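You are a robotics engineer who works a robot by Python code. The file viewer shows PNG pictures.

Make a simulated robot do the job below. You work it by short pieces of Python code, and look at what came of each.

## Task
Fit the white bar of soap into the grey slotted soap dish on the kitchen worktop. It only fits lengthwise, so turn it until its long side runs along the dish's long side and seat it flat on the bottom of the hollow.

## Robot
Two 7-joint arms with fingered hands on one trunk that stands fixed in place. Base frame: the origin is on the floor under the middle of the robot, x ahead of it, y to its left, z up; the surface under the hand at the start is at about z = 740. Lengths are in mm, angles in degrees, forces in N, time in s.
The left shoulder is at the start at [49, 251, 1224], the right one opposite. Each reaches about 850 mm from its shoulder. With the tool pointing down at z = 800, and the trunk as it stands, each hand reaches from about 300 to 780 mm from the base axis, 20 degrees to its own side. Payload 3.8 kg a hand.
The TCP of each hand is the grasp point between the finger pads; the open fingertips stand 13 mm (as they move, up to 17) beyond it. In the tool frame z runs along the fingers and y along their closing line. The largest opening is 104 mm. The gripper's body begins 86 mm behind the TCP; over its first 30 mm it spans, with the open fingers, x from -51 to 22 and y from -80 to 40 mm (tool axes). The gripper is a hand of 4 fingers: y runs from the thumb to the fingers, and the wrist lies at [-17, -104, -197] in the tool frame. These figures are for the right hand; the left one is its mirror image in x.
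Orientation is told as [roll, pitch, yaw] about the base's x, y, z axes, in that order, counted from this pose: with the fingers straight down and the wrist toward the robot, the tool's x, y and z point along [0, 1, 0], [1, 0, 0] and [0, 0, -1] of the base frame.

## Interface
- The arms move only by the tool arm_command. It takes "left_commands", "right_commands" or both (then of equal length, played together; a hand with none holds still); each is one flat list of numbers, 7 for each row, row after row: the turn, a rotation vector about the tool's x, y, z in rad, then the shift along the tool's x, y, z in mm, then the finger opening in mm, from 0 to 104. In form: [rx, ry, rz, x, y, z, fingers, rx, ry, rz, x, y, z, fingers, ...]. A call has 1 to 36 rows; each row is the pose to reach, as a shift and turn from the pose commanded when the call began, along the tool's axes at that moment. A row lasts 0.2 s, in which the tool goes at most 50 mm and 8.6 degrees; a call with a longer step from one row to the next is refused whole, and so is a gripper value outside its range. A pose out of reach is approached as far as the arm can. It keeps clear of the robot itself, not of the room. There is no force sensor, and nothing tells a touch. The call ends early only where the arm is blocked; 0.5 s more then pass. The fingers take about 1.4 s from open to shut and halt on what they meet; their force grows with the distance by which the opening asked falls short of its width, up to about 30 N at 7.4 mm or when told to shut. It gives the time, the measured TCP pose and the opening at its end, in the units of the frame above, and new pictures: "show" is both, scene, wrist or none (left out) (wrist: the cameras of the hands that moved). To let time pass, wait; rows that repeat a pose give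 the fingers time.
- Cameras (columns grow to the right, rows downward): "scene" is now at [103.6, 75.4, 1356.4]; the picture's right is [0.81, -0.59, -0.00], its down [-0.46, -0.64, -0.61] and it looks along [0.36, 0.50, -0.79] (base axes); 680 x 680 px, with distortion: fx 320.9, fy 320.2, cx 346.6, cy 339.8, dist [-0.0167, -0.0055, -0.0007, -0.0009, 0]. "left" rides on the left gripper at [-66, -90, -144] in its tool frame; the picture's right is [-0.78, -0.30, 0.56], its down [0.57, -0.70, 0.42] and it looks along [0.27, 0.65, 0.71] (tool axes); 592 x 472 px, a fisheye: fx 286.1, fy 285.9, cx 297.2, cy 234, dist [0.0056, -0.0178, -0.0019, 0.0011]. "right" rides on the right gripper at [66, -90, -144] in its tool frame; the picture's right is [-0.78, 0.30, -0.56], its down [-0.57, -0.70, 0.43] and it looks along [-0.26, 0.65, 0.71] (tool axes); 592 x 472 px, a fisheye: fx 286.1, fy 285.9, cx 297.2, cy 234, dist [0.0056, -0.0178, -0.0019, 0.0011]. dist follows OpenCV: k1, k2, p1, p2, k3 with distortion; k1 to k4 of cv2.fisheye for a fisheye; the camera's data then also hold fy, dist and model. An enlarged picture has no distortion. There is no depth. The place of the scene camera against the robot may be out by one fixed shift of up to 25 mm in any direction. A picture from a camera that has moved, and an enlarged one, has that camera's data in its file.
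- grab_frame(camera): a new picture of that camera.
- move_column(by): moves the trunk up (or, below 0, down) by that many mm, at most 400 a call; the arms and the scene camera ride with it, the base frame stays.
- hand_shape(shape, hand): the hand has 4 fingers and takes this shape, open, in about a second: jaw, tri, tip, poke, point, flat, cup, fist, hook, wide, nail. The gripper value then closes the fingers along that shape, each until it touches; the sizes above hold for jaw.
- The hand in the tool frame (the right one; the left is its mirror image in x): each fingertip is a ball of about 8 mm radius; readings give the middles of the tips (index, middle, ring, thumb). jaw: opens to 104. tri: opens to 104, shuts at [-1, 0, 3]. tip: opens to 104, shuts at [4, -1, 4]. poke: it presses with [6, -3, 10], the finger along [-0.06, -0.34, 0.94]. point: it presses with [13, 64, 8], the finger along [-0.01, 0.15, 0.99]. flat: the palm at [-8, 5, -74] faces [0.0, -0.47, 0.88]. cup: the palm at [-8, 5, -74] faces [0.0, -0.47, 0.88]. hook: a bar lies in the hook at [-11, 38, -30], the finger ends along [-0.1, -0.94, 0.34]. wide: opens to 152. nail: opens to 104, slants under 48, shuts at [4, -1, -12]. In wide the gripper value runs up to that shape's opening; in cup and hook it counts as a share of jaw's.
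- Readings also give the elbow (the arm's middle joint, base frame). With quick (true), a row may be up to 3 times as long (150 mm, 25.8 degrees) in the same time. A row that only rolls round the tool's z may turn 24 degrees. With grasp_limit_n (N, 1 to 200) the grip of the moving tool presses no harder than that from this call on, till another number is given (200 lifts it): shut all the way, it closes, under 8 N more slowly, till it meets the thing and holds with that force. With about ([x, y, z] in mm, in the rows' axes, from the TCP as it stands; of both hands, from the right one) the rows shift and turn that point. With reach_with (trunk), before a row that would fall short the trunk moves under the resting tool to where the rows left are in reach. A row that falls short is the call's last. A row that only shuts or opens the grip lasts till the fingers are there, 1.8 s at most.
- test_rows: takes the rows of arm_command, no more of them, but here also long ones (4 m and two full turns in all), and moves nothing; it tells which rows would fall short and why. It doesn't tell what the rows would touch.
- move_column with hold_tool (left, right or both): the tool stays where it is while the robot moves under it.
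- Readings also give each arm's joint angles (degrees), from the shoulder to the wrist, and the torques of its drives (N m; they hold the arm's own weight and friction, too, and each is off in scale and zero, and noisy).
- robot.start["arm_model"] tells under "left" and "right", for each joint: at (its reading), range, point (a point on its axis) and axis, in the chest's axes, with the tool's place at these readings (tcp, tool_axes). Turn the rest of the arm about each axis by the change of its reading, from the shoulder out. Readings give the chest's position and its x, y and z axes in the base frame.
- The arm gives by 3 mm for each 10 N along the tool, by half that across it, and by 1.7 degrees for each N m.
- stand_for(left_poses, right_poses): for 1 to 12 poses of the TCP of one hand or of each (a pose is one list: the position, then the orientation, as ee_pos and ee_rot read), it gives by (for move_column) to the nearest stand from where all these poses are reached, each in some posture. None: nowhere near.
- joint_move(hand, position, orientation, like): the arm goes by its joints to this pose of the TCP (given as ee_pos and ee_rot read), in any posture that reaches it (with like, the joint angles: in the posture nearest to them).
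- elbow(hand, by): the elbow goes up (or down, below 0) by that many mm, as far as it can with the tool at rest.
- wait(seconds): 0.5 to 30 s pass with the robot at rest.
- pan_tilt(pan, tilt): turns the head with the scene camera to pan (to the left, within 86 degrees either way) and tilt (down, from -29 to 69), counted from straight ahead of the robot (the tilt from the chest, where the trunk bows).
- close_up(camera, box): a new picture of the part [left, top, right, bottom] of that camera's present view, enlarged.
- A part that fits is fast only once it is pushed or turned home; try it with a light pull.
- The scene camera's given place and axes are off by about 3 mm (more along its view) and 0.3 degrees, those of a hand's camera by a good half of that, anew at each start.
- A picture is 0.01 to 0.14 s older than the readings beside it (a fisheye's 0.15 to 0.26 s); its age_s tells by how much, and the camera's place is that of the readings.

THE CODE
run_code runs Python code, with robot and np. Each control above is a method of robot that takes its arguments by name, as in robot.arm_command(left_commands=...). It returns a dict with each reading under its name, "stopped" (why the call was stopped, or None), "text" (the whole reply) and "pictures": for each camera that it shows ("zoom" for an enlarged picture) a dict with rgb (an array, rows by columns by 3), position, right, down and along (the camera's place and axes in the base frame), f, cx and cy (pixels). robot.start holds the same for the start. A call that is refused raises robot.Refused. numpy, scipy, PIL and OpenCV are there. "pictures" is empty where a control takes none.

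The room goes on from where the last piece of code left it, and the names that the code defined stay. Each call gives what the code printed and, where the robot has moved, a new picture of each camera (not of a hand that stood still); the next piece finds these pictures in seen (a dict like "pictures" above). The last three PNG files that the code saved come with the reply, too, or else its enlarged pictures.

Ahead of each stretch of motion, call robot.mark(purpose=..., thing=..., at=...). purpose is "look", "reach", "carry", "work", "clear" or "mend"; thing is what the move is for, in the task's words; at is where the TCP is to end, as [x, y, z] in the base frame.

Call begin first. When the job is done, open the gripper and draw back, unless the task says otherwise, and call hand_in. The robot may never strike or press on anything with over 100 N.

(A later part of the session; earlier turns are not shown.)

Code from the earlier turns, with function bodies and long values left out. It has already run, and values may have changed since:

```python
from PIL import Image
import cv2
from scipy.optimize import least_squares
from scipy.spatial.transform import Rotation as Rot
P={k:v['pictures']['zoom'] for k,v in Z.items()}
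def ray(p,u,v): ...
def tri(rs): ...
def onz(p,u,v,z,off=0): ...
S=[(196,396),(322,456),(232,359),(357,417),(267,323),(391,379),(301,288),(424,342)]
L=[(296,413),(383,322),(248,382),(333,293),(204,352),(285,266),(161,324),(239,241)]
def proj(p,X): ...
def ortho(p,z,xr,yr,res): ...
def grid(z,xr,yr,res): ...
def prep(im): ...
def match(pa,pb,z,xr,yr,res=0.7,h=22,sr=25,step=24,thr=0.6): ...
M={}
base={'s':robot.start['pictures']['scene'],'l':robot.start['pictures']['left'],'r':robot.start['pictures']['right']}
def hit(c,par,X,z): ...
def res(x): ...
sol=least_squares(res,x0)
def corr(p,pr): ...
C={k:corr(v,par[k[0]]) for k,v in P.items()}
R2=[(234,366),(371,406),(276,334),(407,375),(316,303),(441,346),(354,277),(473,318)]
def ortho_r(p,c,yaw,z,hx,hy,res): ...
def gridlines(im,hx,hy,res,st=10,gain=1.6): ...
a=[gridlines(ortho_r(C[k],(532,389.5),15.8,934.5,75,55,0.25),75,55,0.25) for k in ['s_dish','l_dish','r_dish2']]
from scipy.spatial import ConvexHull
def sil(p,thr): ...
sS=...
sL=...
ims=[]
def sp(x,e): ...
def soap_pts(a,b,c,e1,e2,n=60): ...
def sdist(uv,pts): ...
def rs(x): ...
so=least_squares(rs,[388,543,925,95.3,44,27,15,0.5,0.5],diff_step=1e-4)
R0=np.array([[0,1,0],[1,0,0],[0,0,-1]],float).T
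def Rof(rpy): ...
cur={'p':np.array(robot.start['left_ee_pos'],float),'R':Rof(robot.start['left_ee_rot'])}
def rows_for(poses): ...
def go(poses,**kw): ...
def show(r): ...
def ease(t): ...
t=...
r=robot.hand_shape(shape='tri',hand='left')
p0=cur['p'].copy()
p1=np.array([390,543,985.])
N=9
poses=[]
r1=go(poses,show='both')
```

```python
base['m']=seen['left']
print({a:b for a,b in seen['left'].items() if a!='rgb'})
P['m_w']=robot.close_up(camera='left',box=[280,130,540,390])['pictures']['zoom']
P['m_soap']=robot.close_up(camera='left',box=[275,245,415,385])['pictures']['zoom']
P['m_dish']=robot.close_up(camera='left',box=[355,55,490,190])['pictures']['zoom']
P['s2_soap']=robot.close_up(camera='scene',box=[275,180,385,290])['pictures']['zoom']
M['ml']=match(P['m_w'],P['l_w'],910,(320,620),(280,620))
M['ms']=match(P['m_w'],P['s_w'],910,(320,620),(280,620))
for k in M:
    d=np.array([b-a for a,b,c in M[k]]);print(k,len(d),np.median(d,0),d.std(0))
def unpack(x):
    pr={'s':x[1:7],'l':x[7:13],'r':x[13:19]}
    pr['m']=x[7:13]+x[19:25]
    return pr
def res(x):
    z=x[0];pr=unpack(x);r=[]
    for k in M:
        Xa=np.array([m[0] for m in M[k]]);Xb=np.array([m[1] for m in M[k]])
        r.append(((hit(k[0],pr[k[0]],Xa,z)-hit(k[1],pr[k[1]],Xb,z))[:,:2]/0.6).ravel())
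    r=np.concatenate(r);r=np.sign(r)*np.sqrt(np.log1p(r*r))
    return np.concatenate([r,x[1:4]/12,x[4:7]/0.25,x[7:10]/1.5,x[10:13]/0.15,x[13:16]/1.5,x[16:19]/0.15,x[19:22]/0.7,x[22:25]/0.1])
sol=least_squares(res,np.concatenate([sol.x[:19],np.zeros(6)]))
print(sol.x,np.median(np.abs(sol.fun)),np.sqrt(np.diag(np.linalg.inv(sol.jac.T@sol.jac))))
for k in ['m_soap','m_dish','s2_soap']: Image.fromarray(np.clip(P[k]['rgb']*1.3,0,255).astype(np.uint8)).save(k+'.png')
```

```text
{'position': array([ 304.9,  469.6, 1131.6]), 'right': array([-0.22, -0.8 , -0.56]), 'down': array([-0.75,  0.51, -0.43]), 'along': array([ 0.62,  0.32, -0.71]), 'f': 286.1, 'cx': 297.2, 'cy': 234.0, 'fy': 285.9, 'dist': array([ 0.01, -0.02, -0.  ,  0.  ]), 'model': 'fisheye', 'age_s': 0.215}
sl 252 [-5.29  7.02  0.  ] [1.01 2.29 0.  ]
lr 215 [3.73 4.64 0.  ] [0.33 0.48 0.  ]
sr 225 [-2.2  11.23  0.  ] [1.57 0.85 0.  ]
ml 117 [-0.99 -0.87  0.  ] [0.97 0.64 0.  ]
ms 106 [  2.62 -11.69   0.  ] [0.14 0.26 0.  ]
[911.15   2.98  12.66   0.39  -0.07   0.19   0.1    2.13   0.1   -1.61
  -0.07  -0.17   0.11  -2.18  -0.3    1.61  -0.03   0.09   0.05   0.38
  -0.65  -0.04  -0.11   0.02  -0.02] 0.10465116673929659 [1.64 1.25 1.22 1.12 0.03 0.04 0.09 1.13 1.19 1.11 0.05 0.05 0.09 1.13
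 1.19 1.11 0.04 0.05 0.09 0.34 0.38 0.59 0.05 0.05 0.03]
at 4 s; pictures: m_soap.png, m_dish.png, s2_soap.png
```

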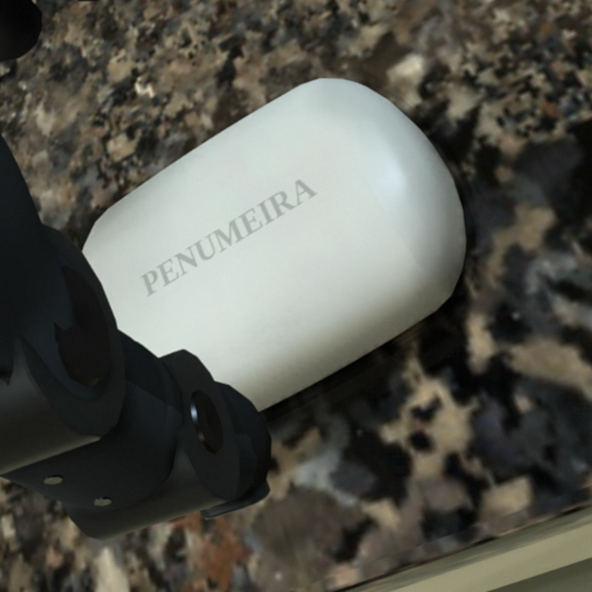

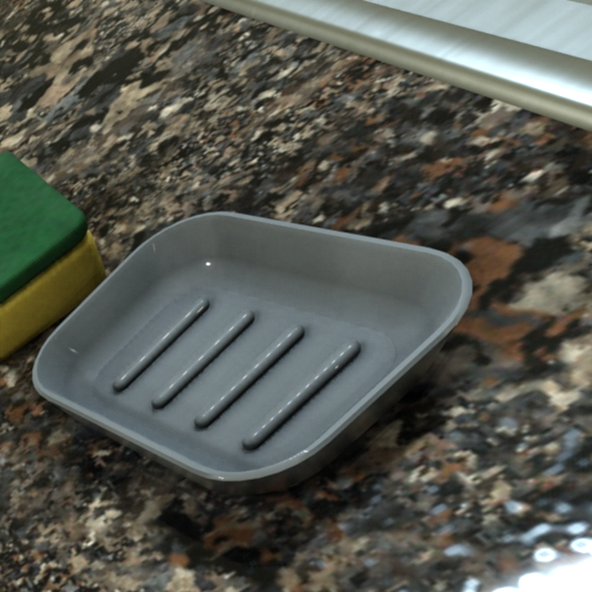

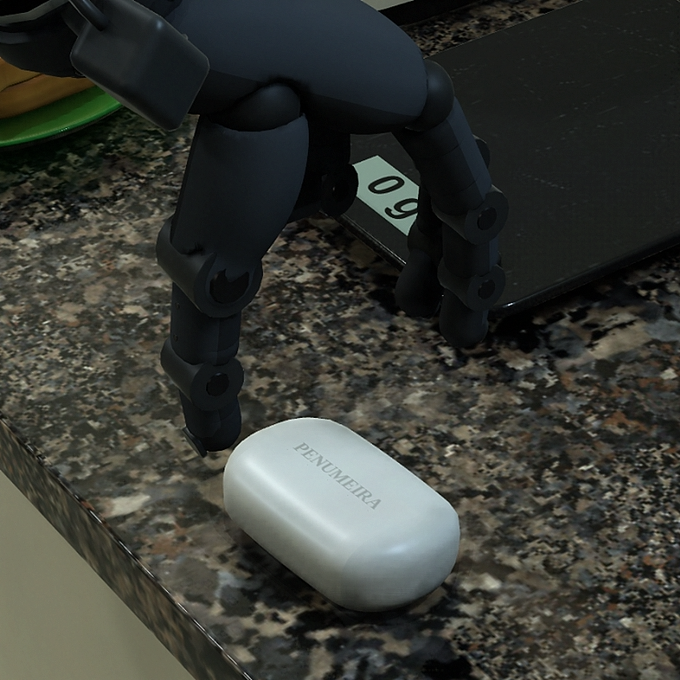

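```python
par=unpack(sol.x);ZT=sol.x[0]
C={k:corr(v,par[k[0]]) for k,v in P.items()}
def tips(r):
    return np.array(r['left_ee_pos'])+np.array(r['left_fingertips'])@Rof(r['left_ee_rot']).T
T=tips(r1);print(T)
P['m_f']=robot.close_up(camera='left',box=[220,190,400,400])['pictures']['zoom'];C['m_f']=corr(P['m_f'],par['m'])
ims=[]
for k in ['s2_soap','m_f']:
    im=np.clip((C[k]['rgb']/255.)**0.55*300,0,255).astype(np.uint8)[:592].copy()
    for t in T[[0,1,3]]:
        uv=proj(C[k],t);d=(t-C[k]['position'])@C[k]['along']
        cv2.circle(im,tuple(int(round(a)) for a in uv),int(8*C[k]['f']/d),(255,0,0),1)
    ims.append(im)
Image.fromarray(np.hstack(ims)).save('o.png')
for s,l,m in [((277,254),(188,319),(150,295)),((393,337),(331,215),(317,190))]:
    print(tri([ray(C['s_soap'],*s),ray(C['l_soap'],*l),ray(C['m_soap'],*m)]))
sM=np.array([(85,243),(105,211),(160,175),(230,131),(300,86),(325,78),(355,82),(390,102),(425,137),(452,182),(466,235),(463,270),(451,296),(400,330),(330,372),(265,409)],float)
def rs(x):
    X=soap_pts(*x[4:9])@Rot.from_euler('z',x[3],degrees=True).as_matrix().T+x[:3]
    return np.concatenate([sdist(proj(C['s_soap'],X),sS)/4,sdist(proj(C['l_soap'],X),sL)/4,sdist(proj(C['m_soap'],X),sM)/4,[(x[2]-x[6]-ZT)*2]])
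so=least_squares(rs,so.x,diff_step=1e-4);print(so.x,np.abs(so.fun).max(),so.fun.std())
Mm=[(250,443),(353,347),(201,422),(299,331),(158,403),(249,315),(119,386),(203,303)]
ribs=np.array([tri([ray(C['s_dish'],*s),ray(C['l_dish'],*l),ray(C['r_dish2'],*r),ray(C['m_dish'],*m)])[0] for s,l,r,m in zip(S,L,R2,Mm)]);print(ribs,ribs.mean(0))
a=[gridlines(ortho_r(C[k],(532,389.5),15.8,934.5,75,55,0.25),75,55,0.25) for k in ['s_dish','m_dish','r_dish2']]
Image.fromarray(np.hstack(a)).save('o2.png')
```

```text
[[ 435.82  534.33  983.62]
 [ 433.01  557.57  984.01]
 [ 379.    570.14 1040.65]
 [ 342.55  536.96  983.87]]
(array([385.87, 564.34, 940.39]), [np.float64(0.2139500884816762), np.float64(0.2532408374282116), np.float64(0.059037490697490085)])
(array([390.59, 521.72, 940.35]), [np.float64(0.5846506057068357), np.float64(0.45556927921686785), np.float64(0.13150693488208973)])
[389.42 542.88 926.45  95.47  42.77  27.2   15.8    0.5    0.73] 1.9046328521367286 0.6747525935531259
[[495.63 400.7  918.58]
 [507.93 361.34 917.59]
 [515.55 406.48 918.61]
 [527.8  366.82 917.62]
 [535.55 412.07 918.81]
 [547.94 372.43 917.74]
 [555.63 417.67 918.56]
 [568.55 378.45 917.29]] [531.82 389.5  918.1 ]
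at 4 s; pictures: o.png, o2.png
```

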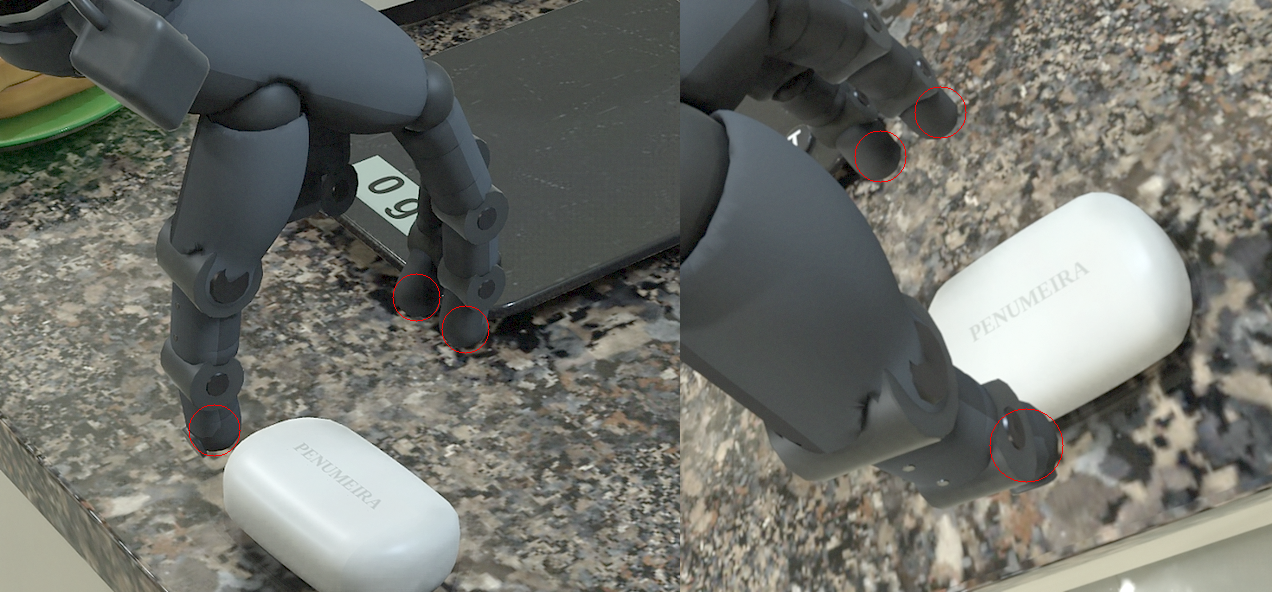

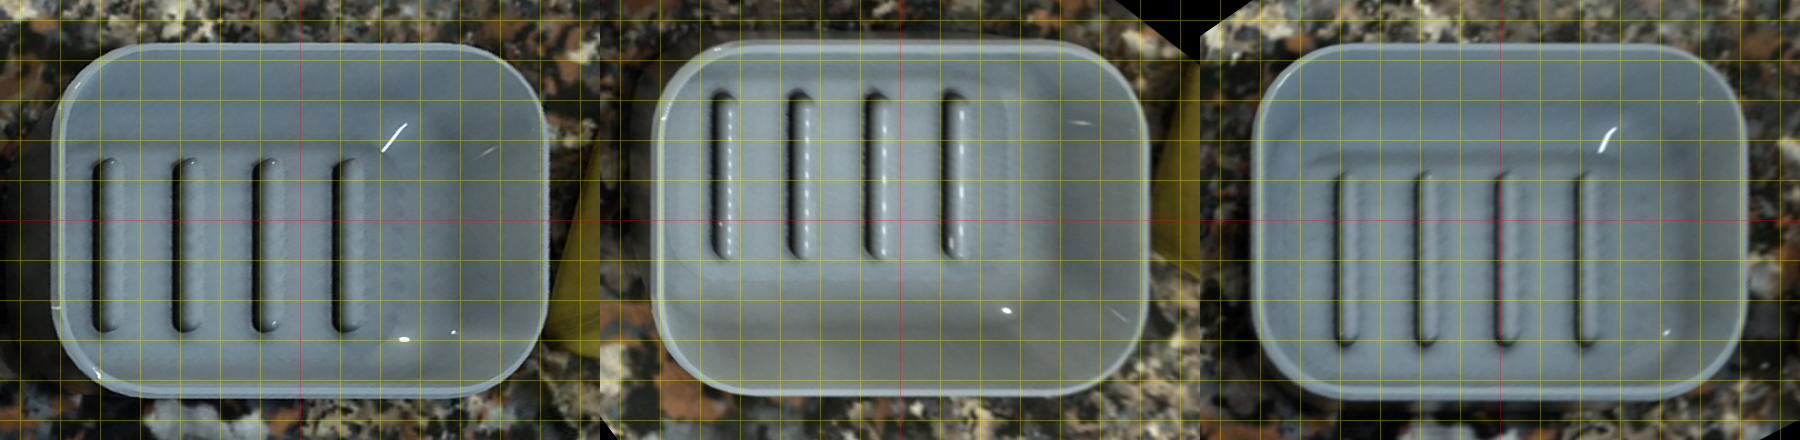

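```python
def sync(r):
    cur['p']=np.array(r['left_ee_pos'],float);cur['R']=Rof(r['left_ee_rot']);cur['rpy']=np.array(r['left_ee_rot'],float)
def line(p1,rpy1,g0,g1,N):
    p0=cur['p'].copy();a0=cur['rpy'].copy()
    return [(p0+(np.array(p1)-p0)*ease(i/N),a0+(np.array(rpy1)-a0)*ease(i/N),g0+(g1-g0)*ease(i/N)) for i in range(1,N+1)]
sync(r1)
G=np.array([390.3,543.0,933.5])
robot.mark(purpose='reach',thing='white bar of soap',at=list(G))
r2=go(line(G,(0,0,5.5),76,70,5))
if abs(r2['left_ee_pos'][2]-G[2])<1.3 and np.linalg.norm(np.array(r2['left_ee_pos'])-G)<2.5:
    r3=robot.arm_command(left_commands=[0,0,0,0,0,0,0]*2,grasp_limit_n=12);show(r3);print(tips(r3))
P['s3']=robot.close_up(camera='scene',box=[285,215,375,305])['pictures']['zoom']
P['g3']=robot.close_up(camera='left',box=[220,200,400,400])['pictures']['zoom']
def bright(im,g=0.65): return np.clip((im/255.)**g*280,0,255).astype(np.uint8)
Image.fromarray(np.hstack([bright(P['s3']['rgb'])[44:636],bright(P['g3']['rgb'])])).save('o.png')
```

```text
stopped None
time 5.2
left_ee_pos [388.5, 542.4, 932.7]
left_ee_rot [0.2, 0.3, 5.4]
left_gripper_width 70.4
left_fingertips [[-10.4, 43.1, 4.6], [10.8, 42.5, 3.8], [29.4, -7.4, -53.4], [0.6, -44.1, 2.4]]
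left_joint angles [-12.9, 46.8, 37.3, 114.0, 54.3, -78.9, -0.1]
left_joint torques [3.47, 10.34, 5.79, 4.23, 0.07, 0.86, -0.1]
left_elbow [6.4, 499.4, 1018.4]
chest position [32.2, 1.4, 1223.1]
stopped None
time 8.5
left_ee_pos [389.1, 542.7, 933.1]
left_ee_rot [0.2, 0.2, 5.4]
left_gripper_width 0.0
left_fingertips [[-6.7, 4.4, 4.3], [10.4, 1.2, 3.2], [30.0, -5.7, -56.5], [0.1, -5.4, 2.3]]
left_joint angles [-12.9, 46.8, 37.4, 114.0, 54.3, -78.9, 0.0]
left_joint torques [3.76, 10.63, 5.65, 3.9, 0.16, 0.8, -0.09]
left_elbow [6.4, 499.4, 1018.4]
chest position [32.2, 1.4, 1223.1]
[[394.09 536.46 928.76]
 [389.3  553.18 929.93]
 [380.82 571.85 989.72]
 [383.71 542.3  930.82]]
at 9 s; pictures: scene, left, o.png
```

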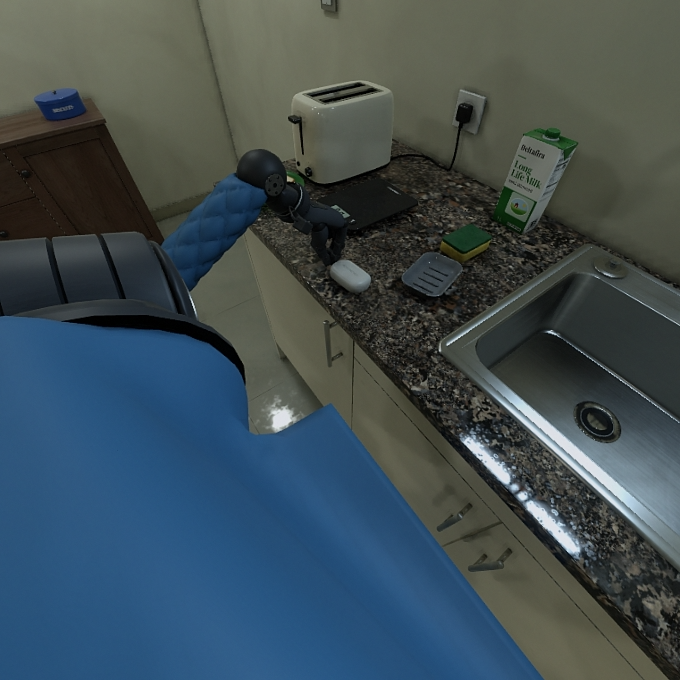

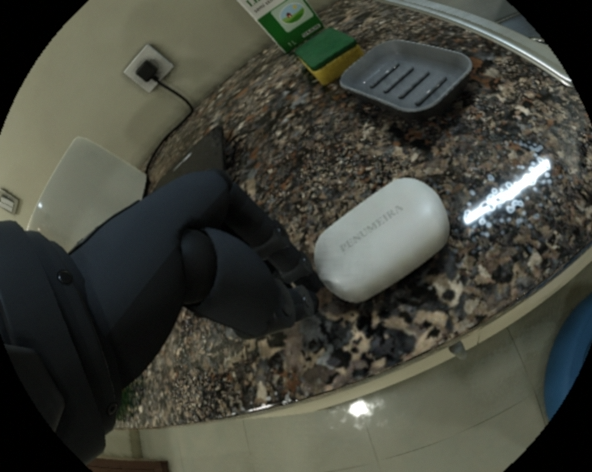

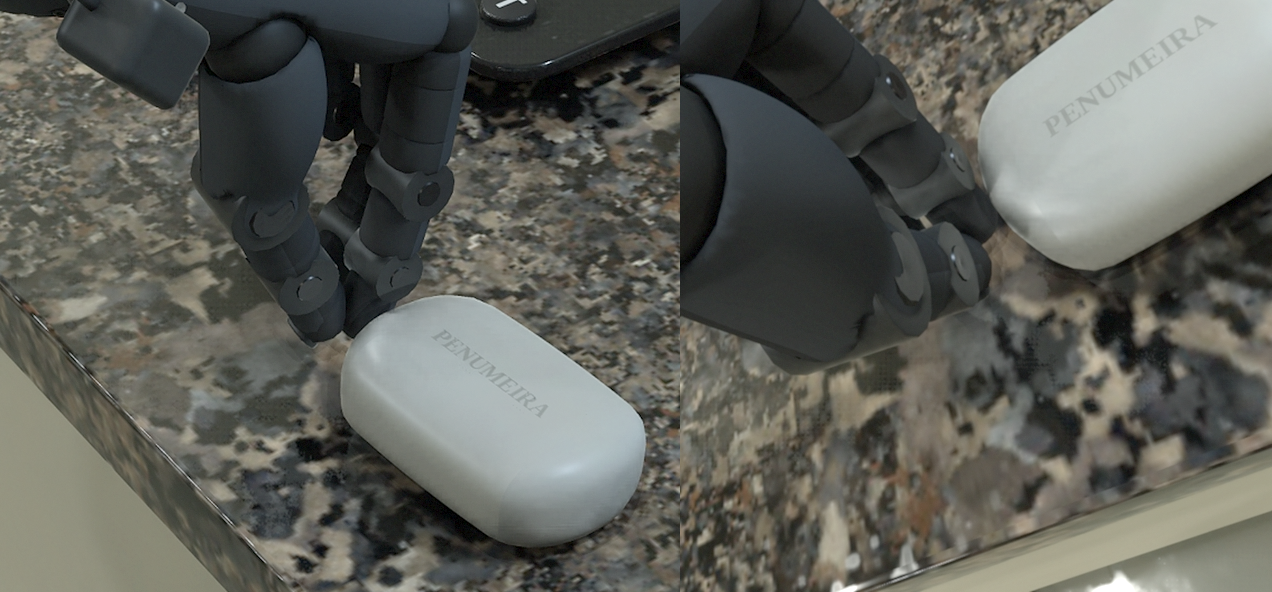

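```python
P['s4']=robot.close_up(camera='scene',box=[310,235,390,315])['pictures']['zoom']
P['m4']=robot.close_up(camera='left',box=[300,160,460,320])['pictures']['zoom']
C['s4']=corr(P['s4'],par['s']);C['m4']=corr(P['m4'],par['m'])
from scipy import ndimage as ndi
def outline(p,X0,shape,n=80,sr=14):
    # edge points near the projected model outline
    X=shape@Rot.from_euler('z',X0[3],degrees=True).as_matrix().T+X0[:3]
    uv=proj(p,X);h=uv[ConvexHull(uv).vertices];return h
print(onz(C['s4'],340,340,930),onz(C['m4'],296,296,930))
a=[gridlines(ortho_r(C[k],(395,487),95.5,940.3,60,45,0.2),60,45,0.2,gain=1.2) for k in ['s4','m4']]
b=[gridlines(ortho_r(C[k],(389.4,542.9),95.5,940.3,60,45,0.2),60,45,0.2,gain=1.2) for k in ['s_soap','m_soap']]
Image.fromarray(np.vstack([np.hstack(a),np.hstack(b)])).save('o.png')
Image.fromarray(np.hstack([bright(P['s4']['rgb'],0.9)[44:636],bright(P['m4']['rgb'],0.9)])).save('o2.png')
print(r3['text'])
```

```text
[398.56 484.03 930.  ] [392.14 479.03 930.  ]
time: 8.5
left_ee_pos: [389.1, 542.7, 933.1]
left_ee_rot: [0.2, 0.2, 5.4]
left_gripper_width: 0.0
left_shape: tri
left_fingertips: [[-6.7, 4.4, 4.3], [10.4, 1.2, 3.2], [30.0, -5.7, -56.5], [0.1, -5.4, 2.3]]
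left_joint angles: [-12.9, 46.8, 37.4, 114.0, 54.3, -78.9, 0.0]
left_joint torques: [3.76, 10.63, 5.65, 3.9, 0.16, 0.8, -0.09]
left_elbow: [6.4, 499.4, 1018.4]
right_ee_pos: [476.6, 4.1, 1220.2]
right_ee_rot: [0.0, 0.0, 0.0]
right_gripper_width: 103.4
right_shape: jaw
right_fingertips: [[11.9, 58.6, 2.6], [-11.0, 59.9, 4.3], [-34.8, 58.7, 0.6], [-0.8, -59.6, 1.3]]
right_joint angles: [113.3, 13.8, -75.6, 100.1, -105.9, 102.5, -97.7]
right_joint torques: [15.89, 2.23, 6.51, -1.46, -0.8, -0.24, -0.09]
right_elbow: [347.0, -300.1, 1334.4]
left joints allow a turn about the tool's z of: [180.0, -70.0]
trunk travel left (down, up): [-375.0, 381.0]
chest position: [32.2, 1.4, 1223.1]
chest axes: [[0.9968, -0.0001, -0.0794], [0.0, 1.0, -0.0014], [0.0794, 0.0014, 0.9968]]
head pan, tilt: [54.1, 52.0]
at 9 s; pictures: o.png, o2.png
```

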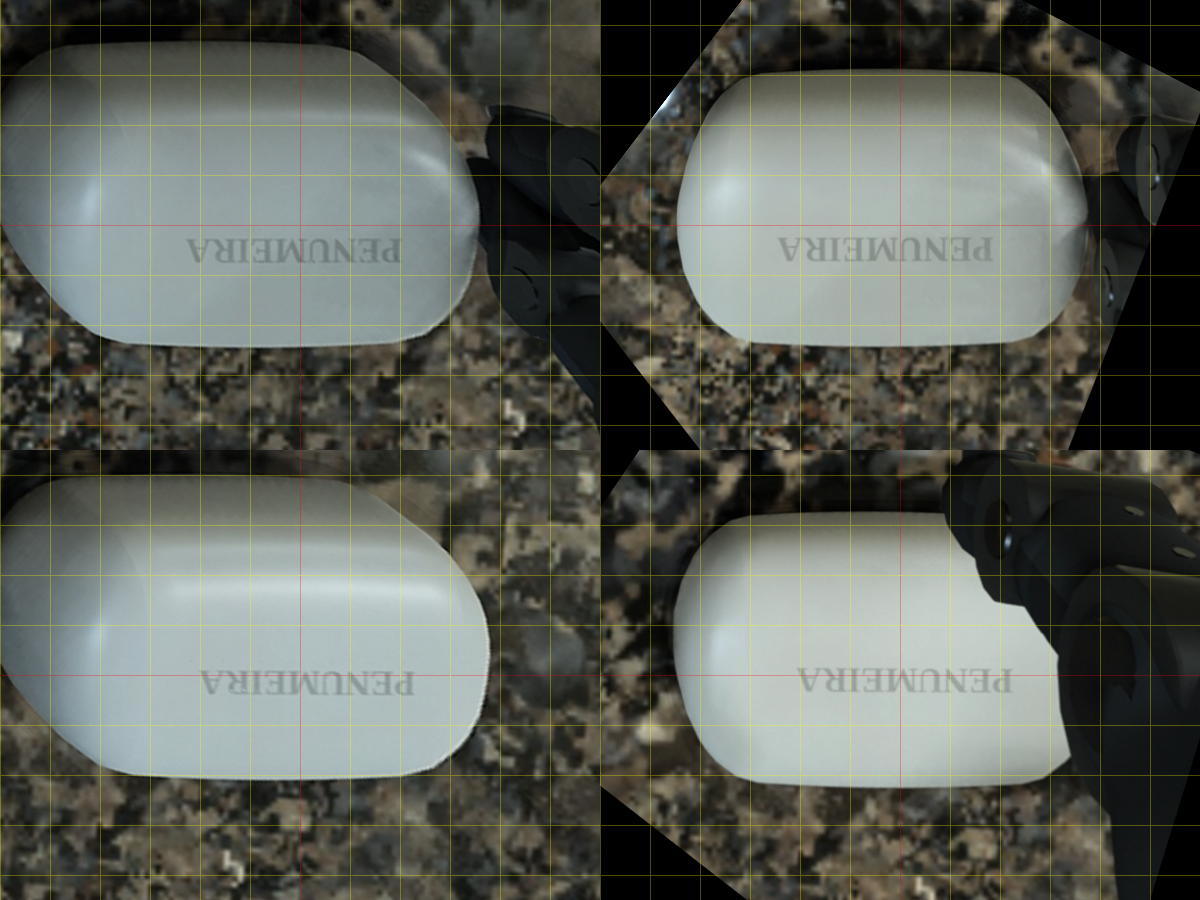

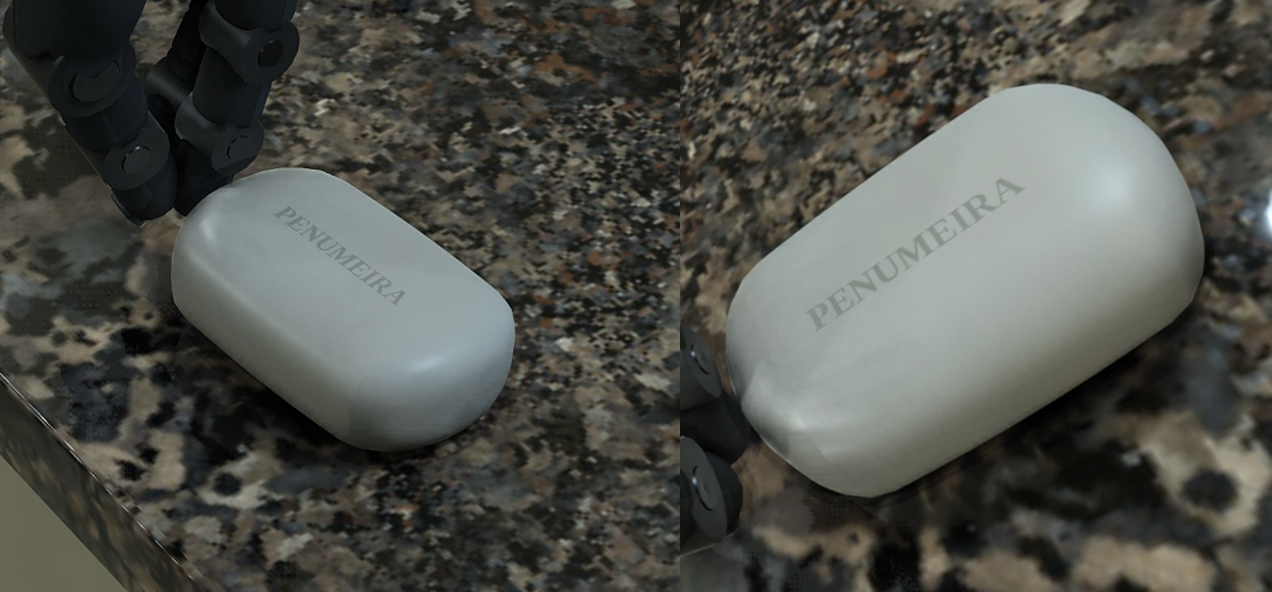

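```python
P['s5']=robot.close_up(camera='scene',box=[320,245,360,285])['pictures']['zoom']
P['m5']=robot.close_up(camera='left',box=[290,230,370,310])['pictures']['zoom']
def stretch(im,lo,hi): return np.clip((im.astype(float)-lo)/(hi-lo)*255,0,255).astype(np.uint8)
a=cv2.resize(stretch(P['s5']['rgb'],60,190),(592,592));b=stretch(P['m5']['rgb'],60,190)
c=cv2.resize(stretch(P['s_soap']['rgb'][120:460,90:430],60,190),(592,592));d=cv2.resize(stretch(P['l_soap']['rgb'][180:480,60:360],90,220),(592,592))
Image.fromarray(np.vstack([np.hstack([a,b]),np.hstack([c,d])])).save('o.png')
```

```text
at 9 s; pictures: o.png
```

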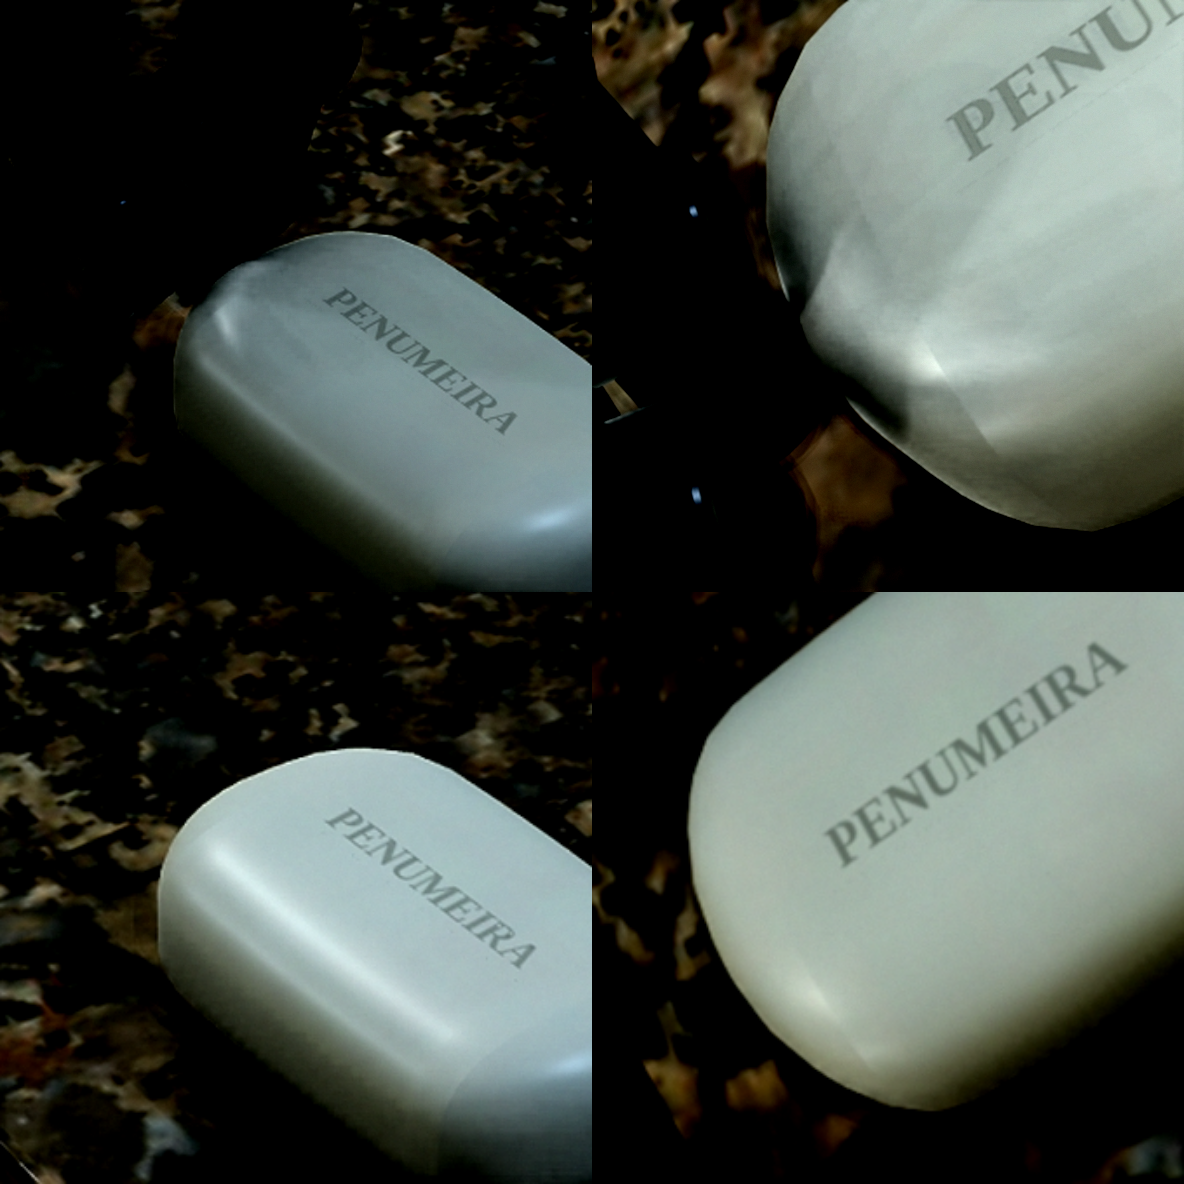

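```python
sync(r3)
SC=np.array([398.9,484.3]);ax=np.array([np.cos(np.radians(95.5)),np.sin(np.radians(95.5)),0]);ny=np.array([ax[1],-ax[0],0])
G=np.array([SC[0],SC[1],928.8])+0.9*ny
robot.mark(purpose='mend',thing='white bar of soap',at=list(G))
p0=cur['p'].copy();pa=p0+5*ax+4*ny
poses=[(p0+(pa-p0)*s,(0,0,5.5),g) for s,g in [(0.4,16),(0.8,32),(1,48),(1,64),(0.9,78)]]
pb=poses[-1][0]
for i in range(1,7):
    s=ease(i/6);poses.append((pb+(G-pb)*s,(0,0,5.5),[80,80,80,76,70,66][i-1]))
r4=go(poses);print(tips(r4))
def views(name,sb,lb):
    P['s'+name]=robot.close_up(camera='scene',box=sb)['pictures']['zoom'];C['s'+name]=corr(P['s'+name],par['s'])
    P['m'+name]=robot.close_up(camera='left',box=lb)['pictures']['zoom'];C['m'+name]=corr(P['m'+name],par['m'])
    Image.fromarray(np.hstack([cv2.resize(bright(P['s'+name]['rgb'],0.75),(592,592)),bright(P['m'+name]['rgb'],0.75)])).save('o.png')
views('6',[310,230,390,310],[220,190,420,390])
a=[gridlines(ortho_r(C[k],SC,95.5,940.3,60,45,0.2),60,45,0.2,gain=1.2) for k in ['s6','m6']]
Image.fromarray(np.hstack(a)).save('o2.png')
```

```text
stopped None
time 12.4
left_ee_pos [401.0, 484.1, 928.3]
left_ee_rot [-0.1, 0.1, 5.7]
left_gripper_width 66.4
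left_fingertips [[-10.7, 41.8, 3.8], [9.7, 40.1, 3.7], [29.6, -7.0, -54.9], [0.1, -40.2, 2.7]]
left_joint angles [-10.3, 45.5, 29.3, 121.6, 47.9, -80.5, 9.9]
left_joint torques [4.29, 9.19, 5.74, 3.58, 0.09, 0.88, -0.12]
left_elbow [21.0, 492.6, 1006.7]
chest position [32.3, 1.2, 1223.1]
[[443.65 477.6  924.45]
 [439.93 497.73 924.51]
 [391.18 512.96 983.16]
 [360.98 480.2  925.67]]
at 12 s; pictures: scene, left, o.png, o2.png
```

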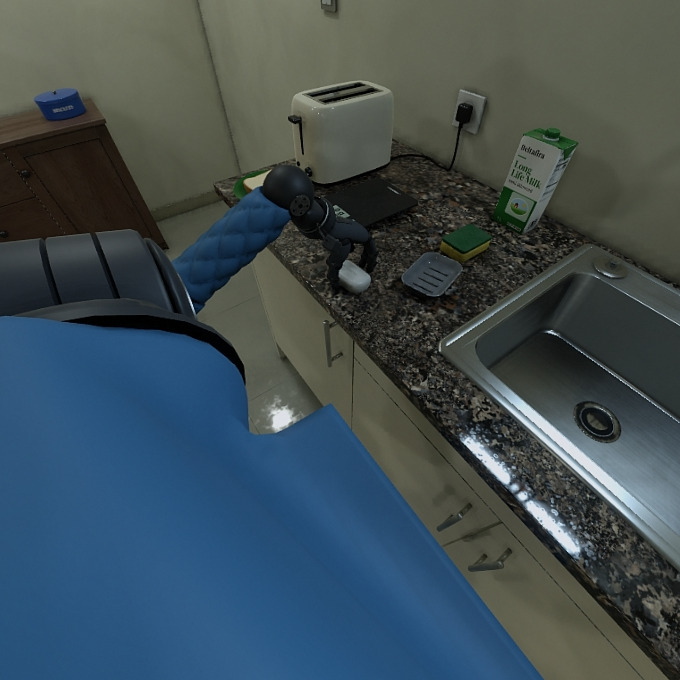

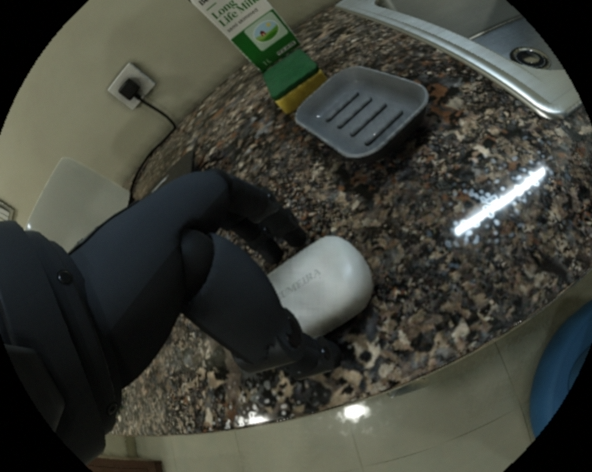

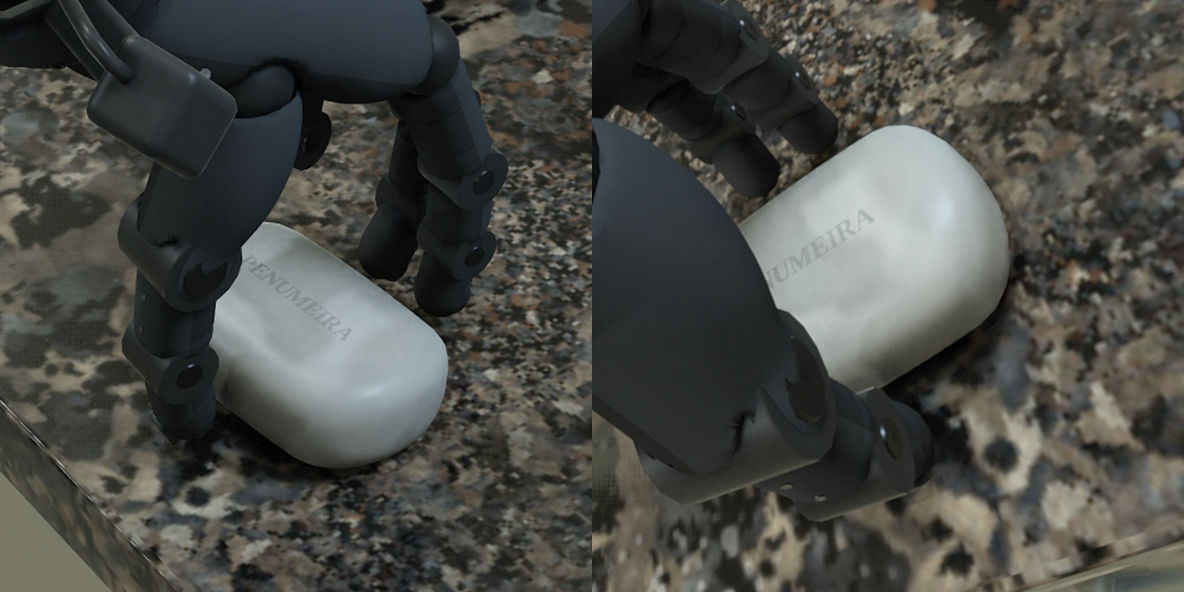

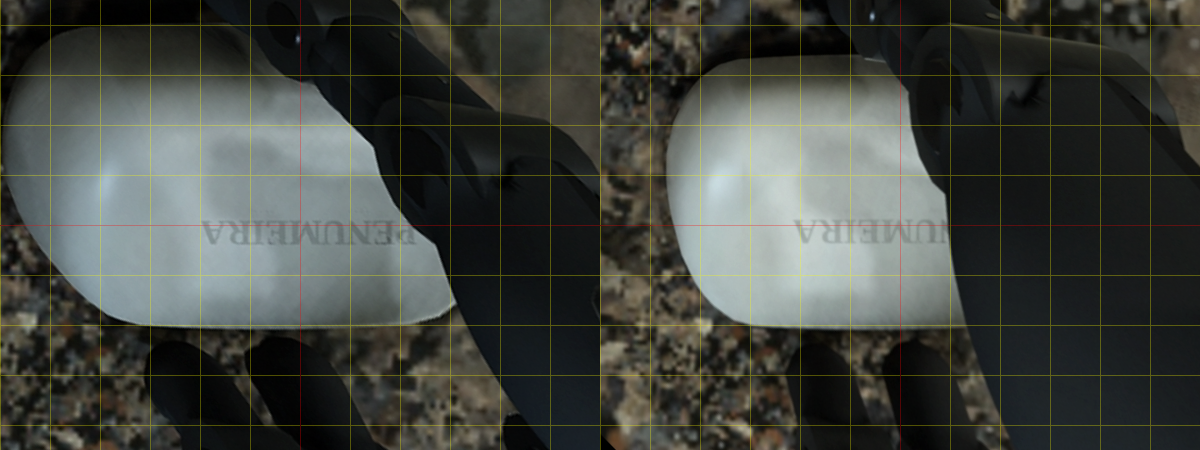

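```python
sync(r4)
robot.mark(purpose='reach',thing='white bar of soap',at=[399,484,928.5])
r5=robot.arm_command(left_commands=[0,0,0,0,-1.2,0,61, 0,0,0,0,-2,0,57, 0,0,0,0,-2,0,50],grasp_limit_n=5);show(r5);print(tips(r5))
views('7',[310,230,390,310],[220,190,420,390])
a=[gridlines(ortho_r(C[k],SC,95.5,940.3,60,45,0.2),60,45,0.2,gain=1.2) for k in ['s7','m7']]
Image.fromarray(np.hstack(a)).save('o2.png')
```

```text
stopped None
time 13.7
left_ee_pos [399.3, 484.5, 929.2]
left_ee_rot [-0.1, 0.2, 5.7]
left_gripper_width 52.4
left_fingertips [[-10.4, 35.2, 4.4], [11.3, 34.3, 3.7], [30.0, -7.4, -60.2], [0.0, -33.9, 3.3]]
left_joint angles [-10.9, 45.3, 29.8, 121.9, 48.1, -80.5, 9.7]
left_joint torques [4.07, 9.24, 5.62, 3.95, -0.07, 0.94, -0.08]
left_elbow [19.3, 488.4, 1007.4]
chest position [32.0, 1.8, 1224.1]
[[435.34 477.64 924.7 ]
 [432.3  499.14 925.36]
 [389.16 513.74 989.37]
 [365.56 481.13 926.02]]
at 14 s; pictures: scene, left, o.png, o2.png
```

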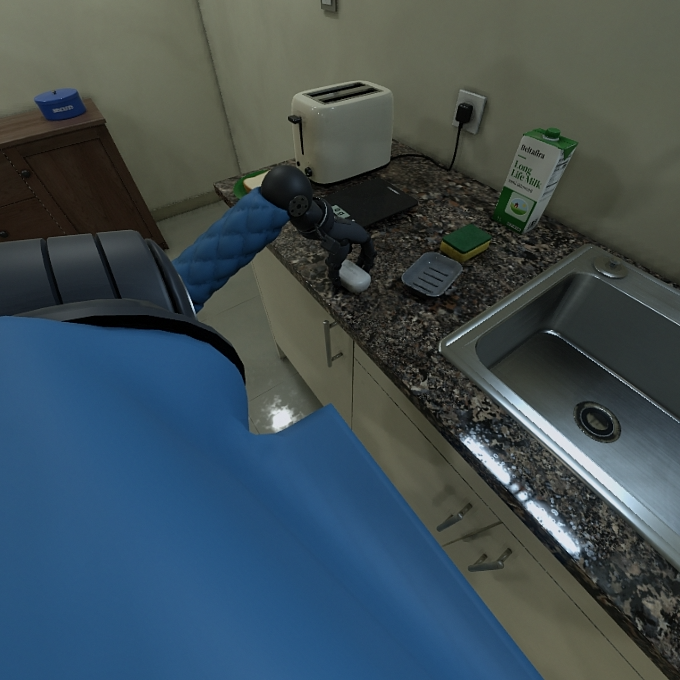

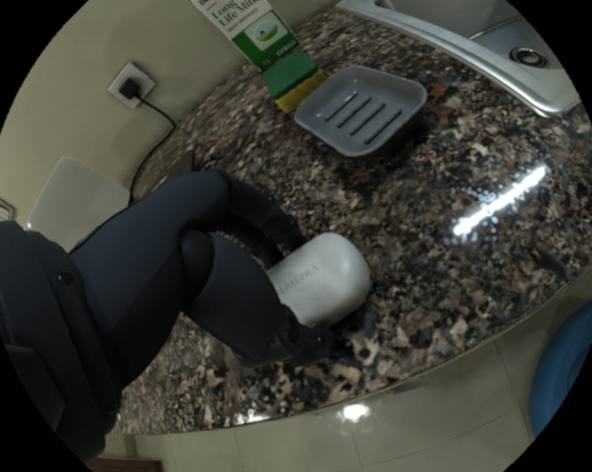

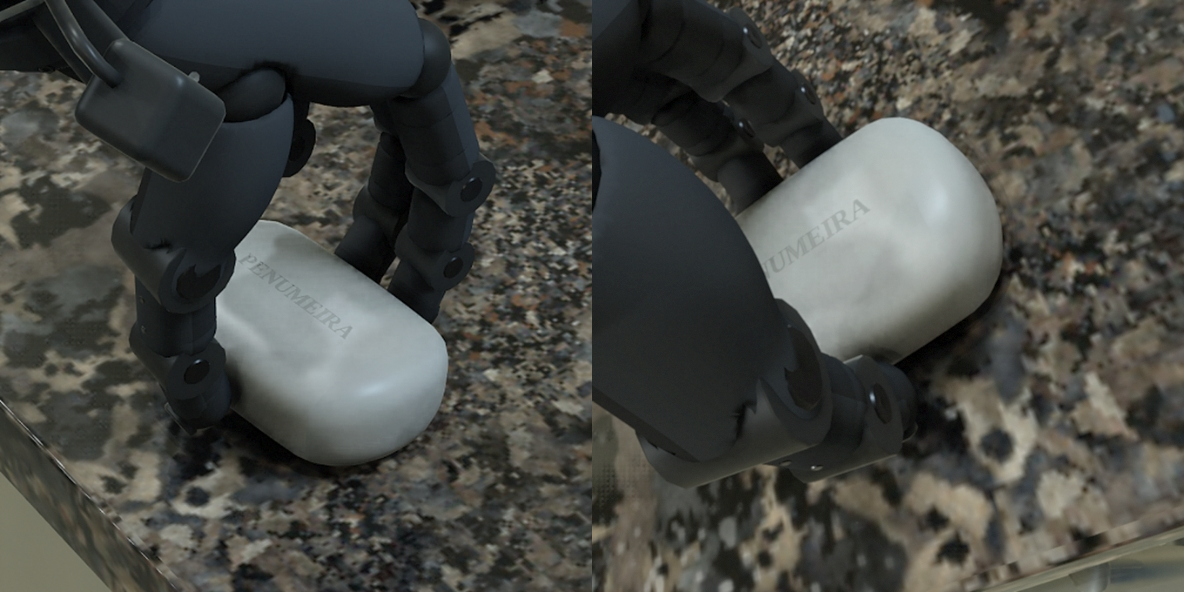

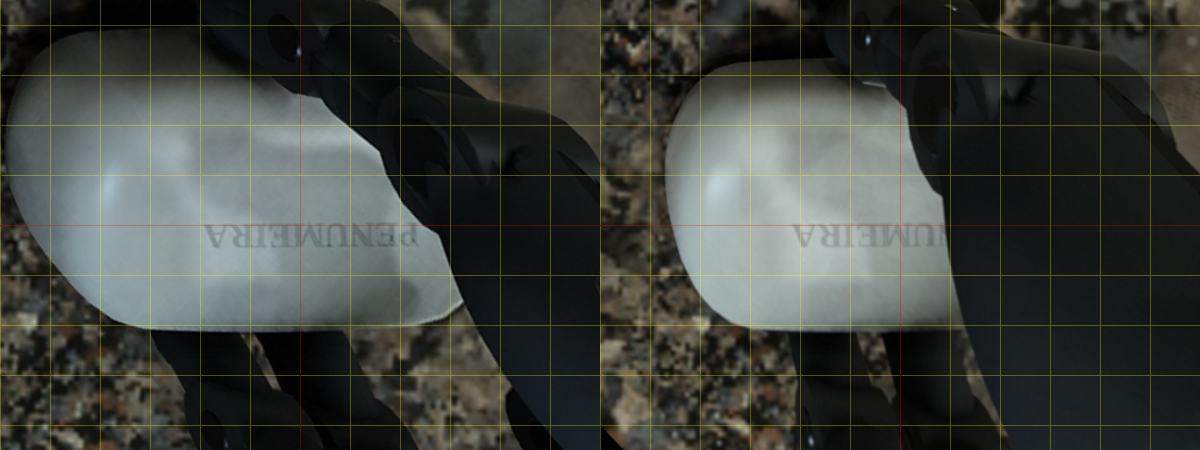

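```python
sync(r5)
robot.mark(purpose='carry',thing='white bar of soap',at=[532,389.5,938])
r6=go(line(cur['p']+[1,-1,22],cur['rpy'],50,50,4));print(tips(r6))
views('8',[305,220,385,300],[220,190,420,390])
def gray(im): return cv2.cvtColor(im,cv2.COLOR_RGB2GRAY)
def cmp(a,b):
    A=bright(P[a]['rgb']);B=bright(P[b]['rgb'])
    Image.fromarray(np.stack([gray(A),gray(B),gray(B)],-1)).save('o2.png')
cmp('m7','m8')
```

```text
stopped None
time 14.9
left_ee_pos [400.4, 484.6, 952.6]
left_ee_rot [-0.1, 0.1, 5.7]
left_gripper_width 52.0
left_fingertips [[-10.4, 35.2, 4.4], [11.5, 34.5, 4.3], [30.6, -5.7, -62.2], [0.0, -33.9, 3.3]]
left_joint angles [-9.3, 47.4, 31.0, 123.1, 50.1, -83.6, 11.3]
left_joint torques [5.0, 10.23, 5.71, 3.58, 0.03, 0.88, -0.06]
left_elbow [23.6, 496.7, 1016.9]
chest position [32.0, 1.8, 1224.2]
[[ 436.45  477.74  948.16]
 [ 433.58  499.46  948.22]
 [ 391.79  514.6  1014.76]
 [ 366.66  481.23  949.36]]
at 15 s; pictures: scene, left, o.png, o2.png
```

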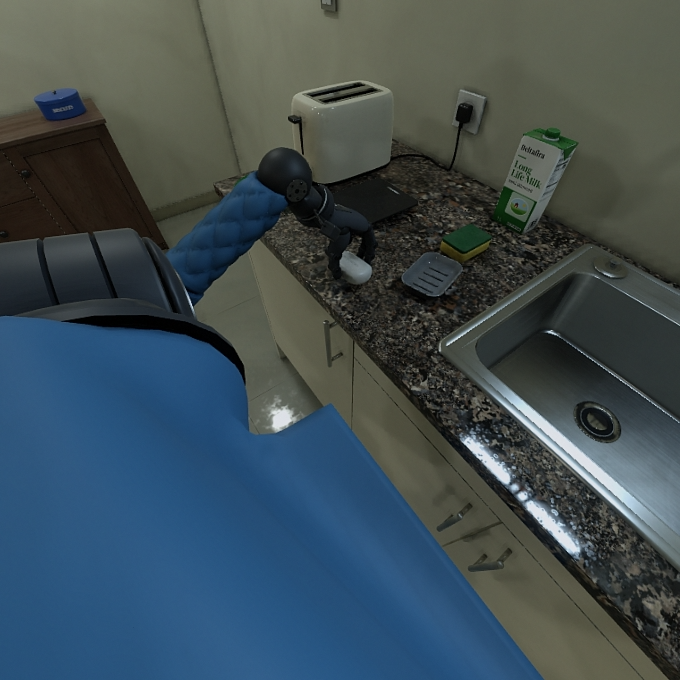

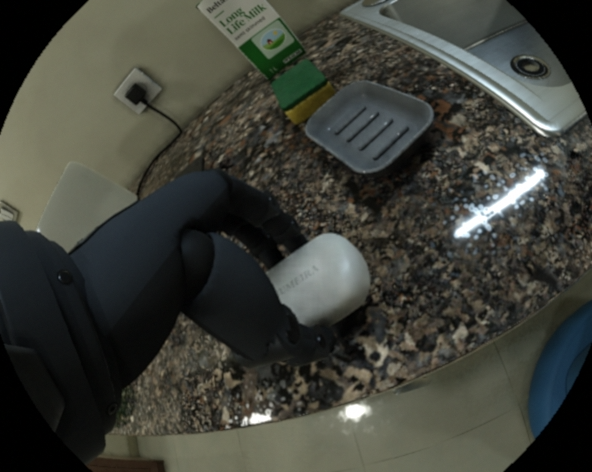

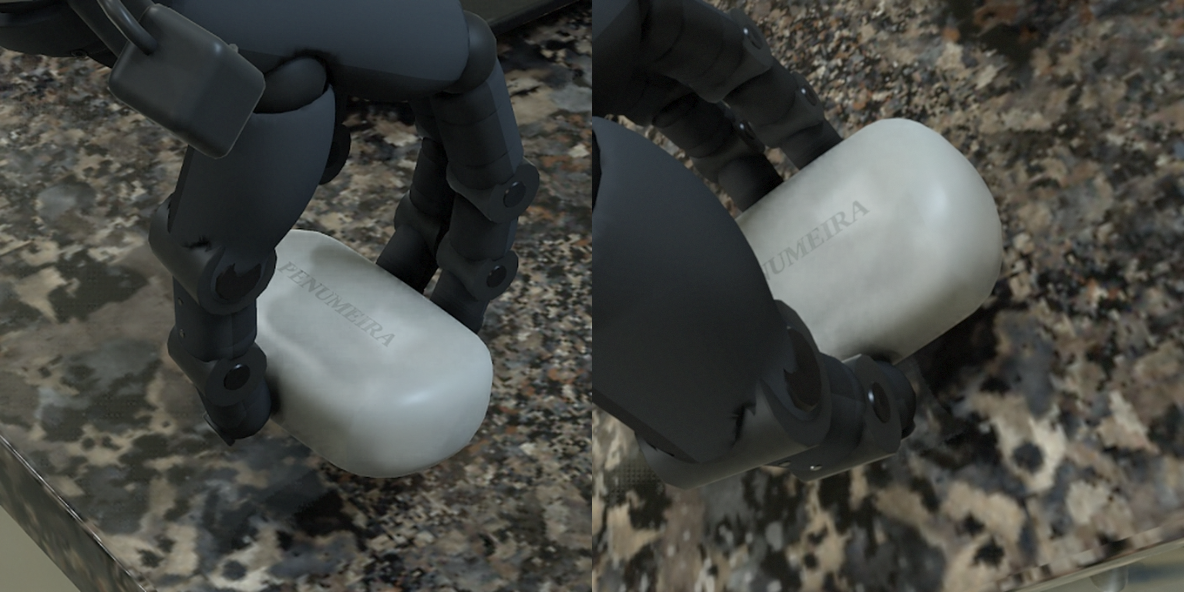

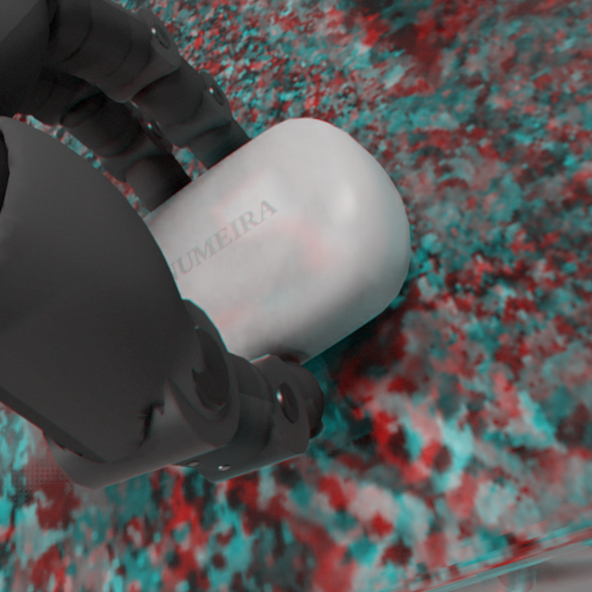

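```python
sync(r6)
robot.mark(purpose='carry',thing='white bar of soap',at=[532,389.5,938])
p0=cur['p'].copy();p1=np.array([531.9,389.8,962.]);N=16;poses=[]
for i in range(1,N+1):
    t=i/N;h=ease(min(1,i/15))
    p=p0+(p1-p0)*h;p[2]=p0[2]+(p1[2]-p0[2])*t+28*np.sin(np.pi*t)**1.0
    poses.append((p,cur['rpy']*(1-h)+np.array([0,0,-74.1])*h,50))
r7=go(poses);print(tips(r7))
views('9',[380,210,490,320],[220,190,420,390])
cmp('m8','m9')
```

```text
stopped None
time 18.5
left_ee_pos [530.8, 389.8, 958.8]
left_ee_rot [0.1, 0.2, -74.3]
left_gripper_width 51.6
left_fingertips [[-10.4, 35.2, 4.4], [10.7, 34.1, 4.1], [30.6, -5.7, -62.2], [0.0, -33.9, 3.3]]
left_joint angles [47.5, 45.6, -17.2, 75.0, 83.6, -96.5, -64.8]
left_joint torques [13.56, 7.23, 5.54, 4.08, 0.96, 0.43, -0.09]
left_elbow [227.7, 473.3, 1069.7]
chest position [33.3, 1.1, 1224.6]
[[ 530.32  353.12  954.26]
 [ 550.33  359.88  954.6 ]
 [ 558.67  403.33 1021.07]
 [ 521.63  422.45  955.62]]
at 19 s; pictures: scene, left, o.png, o2.png
```

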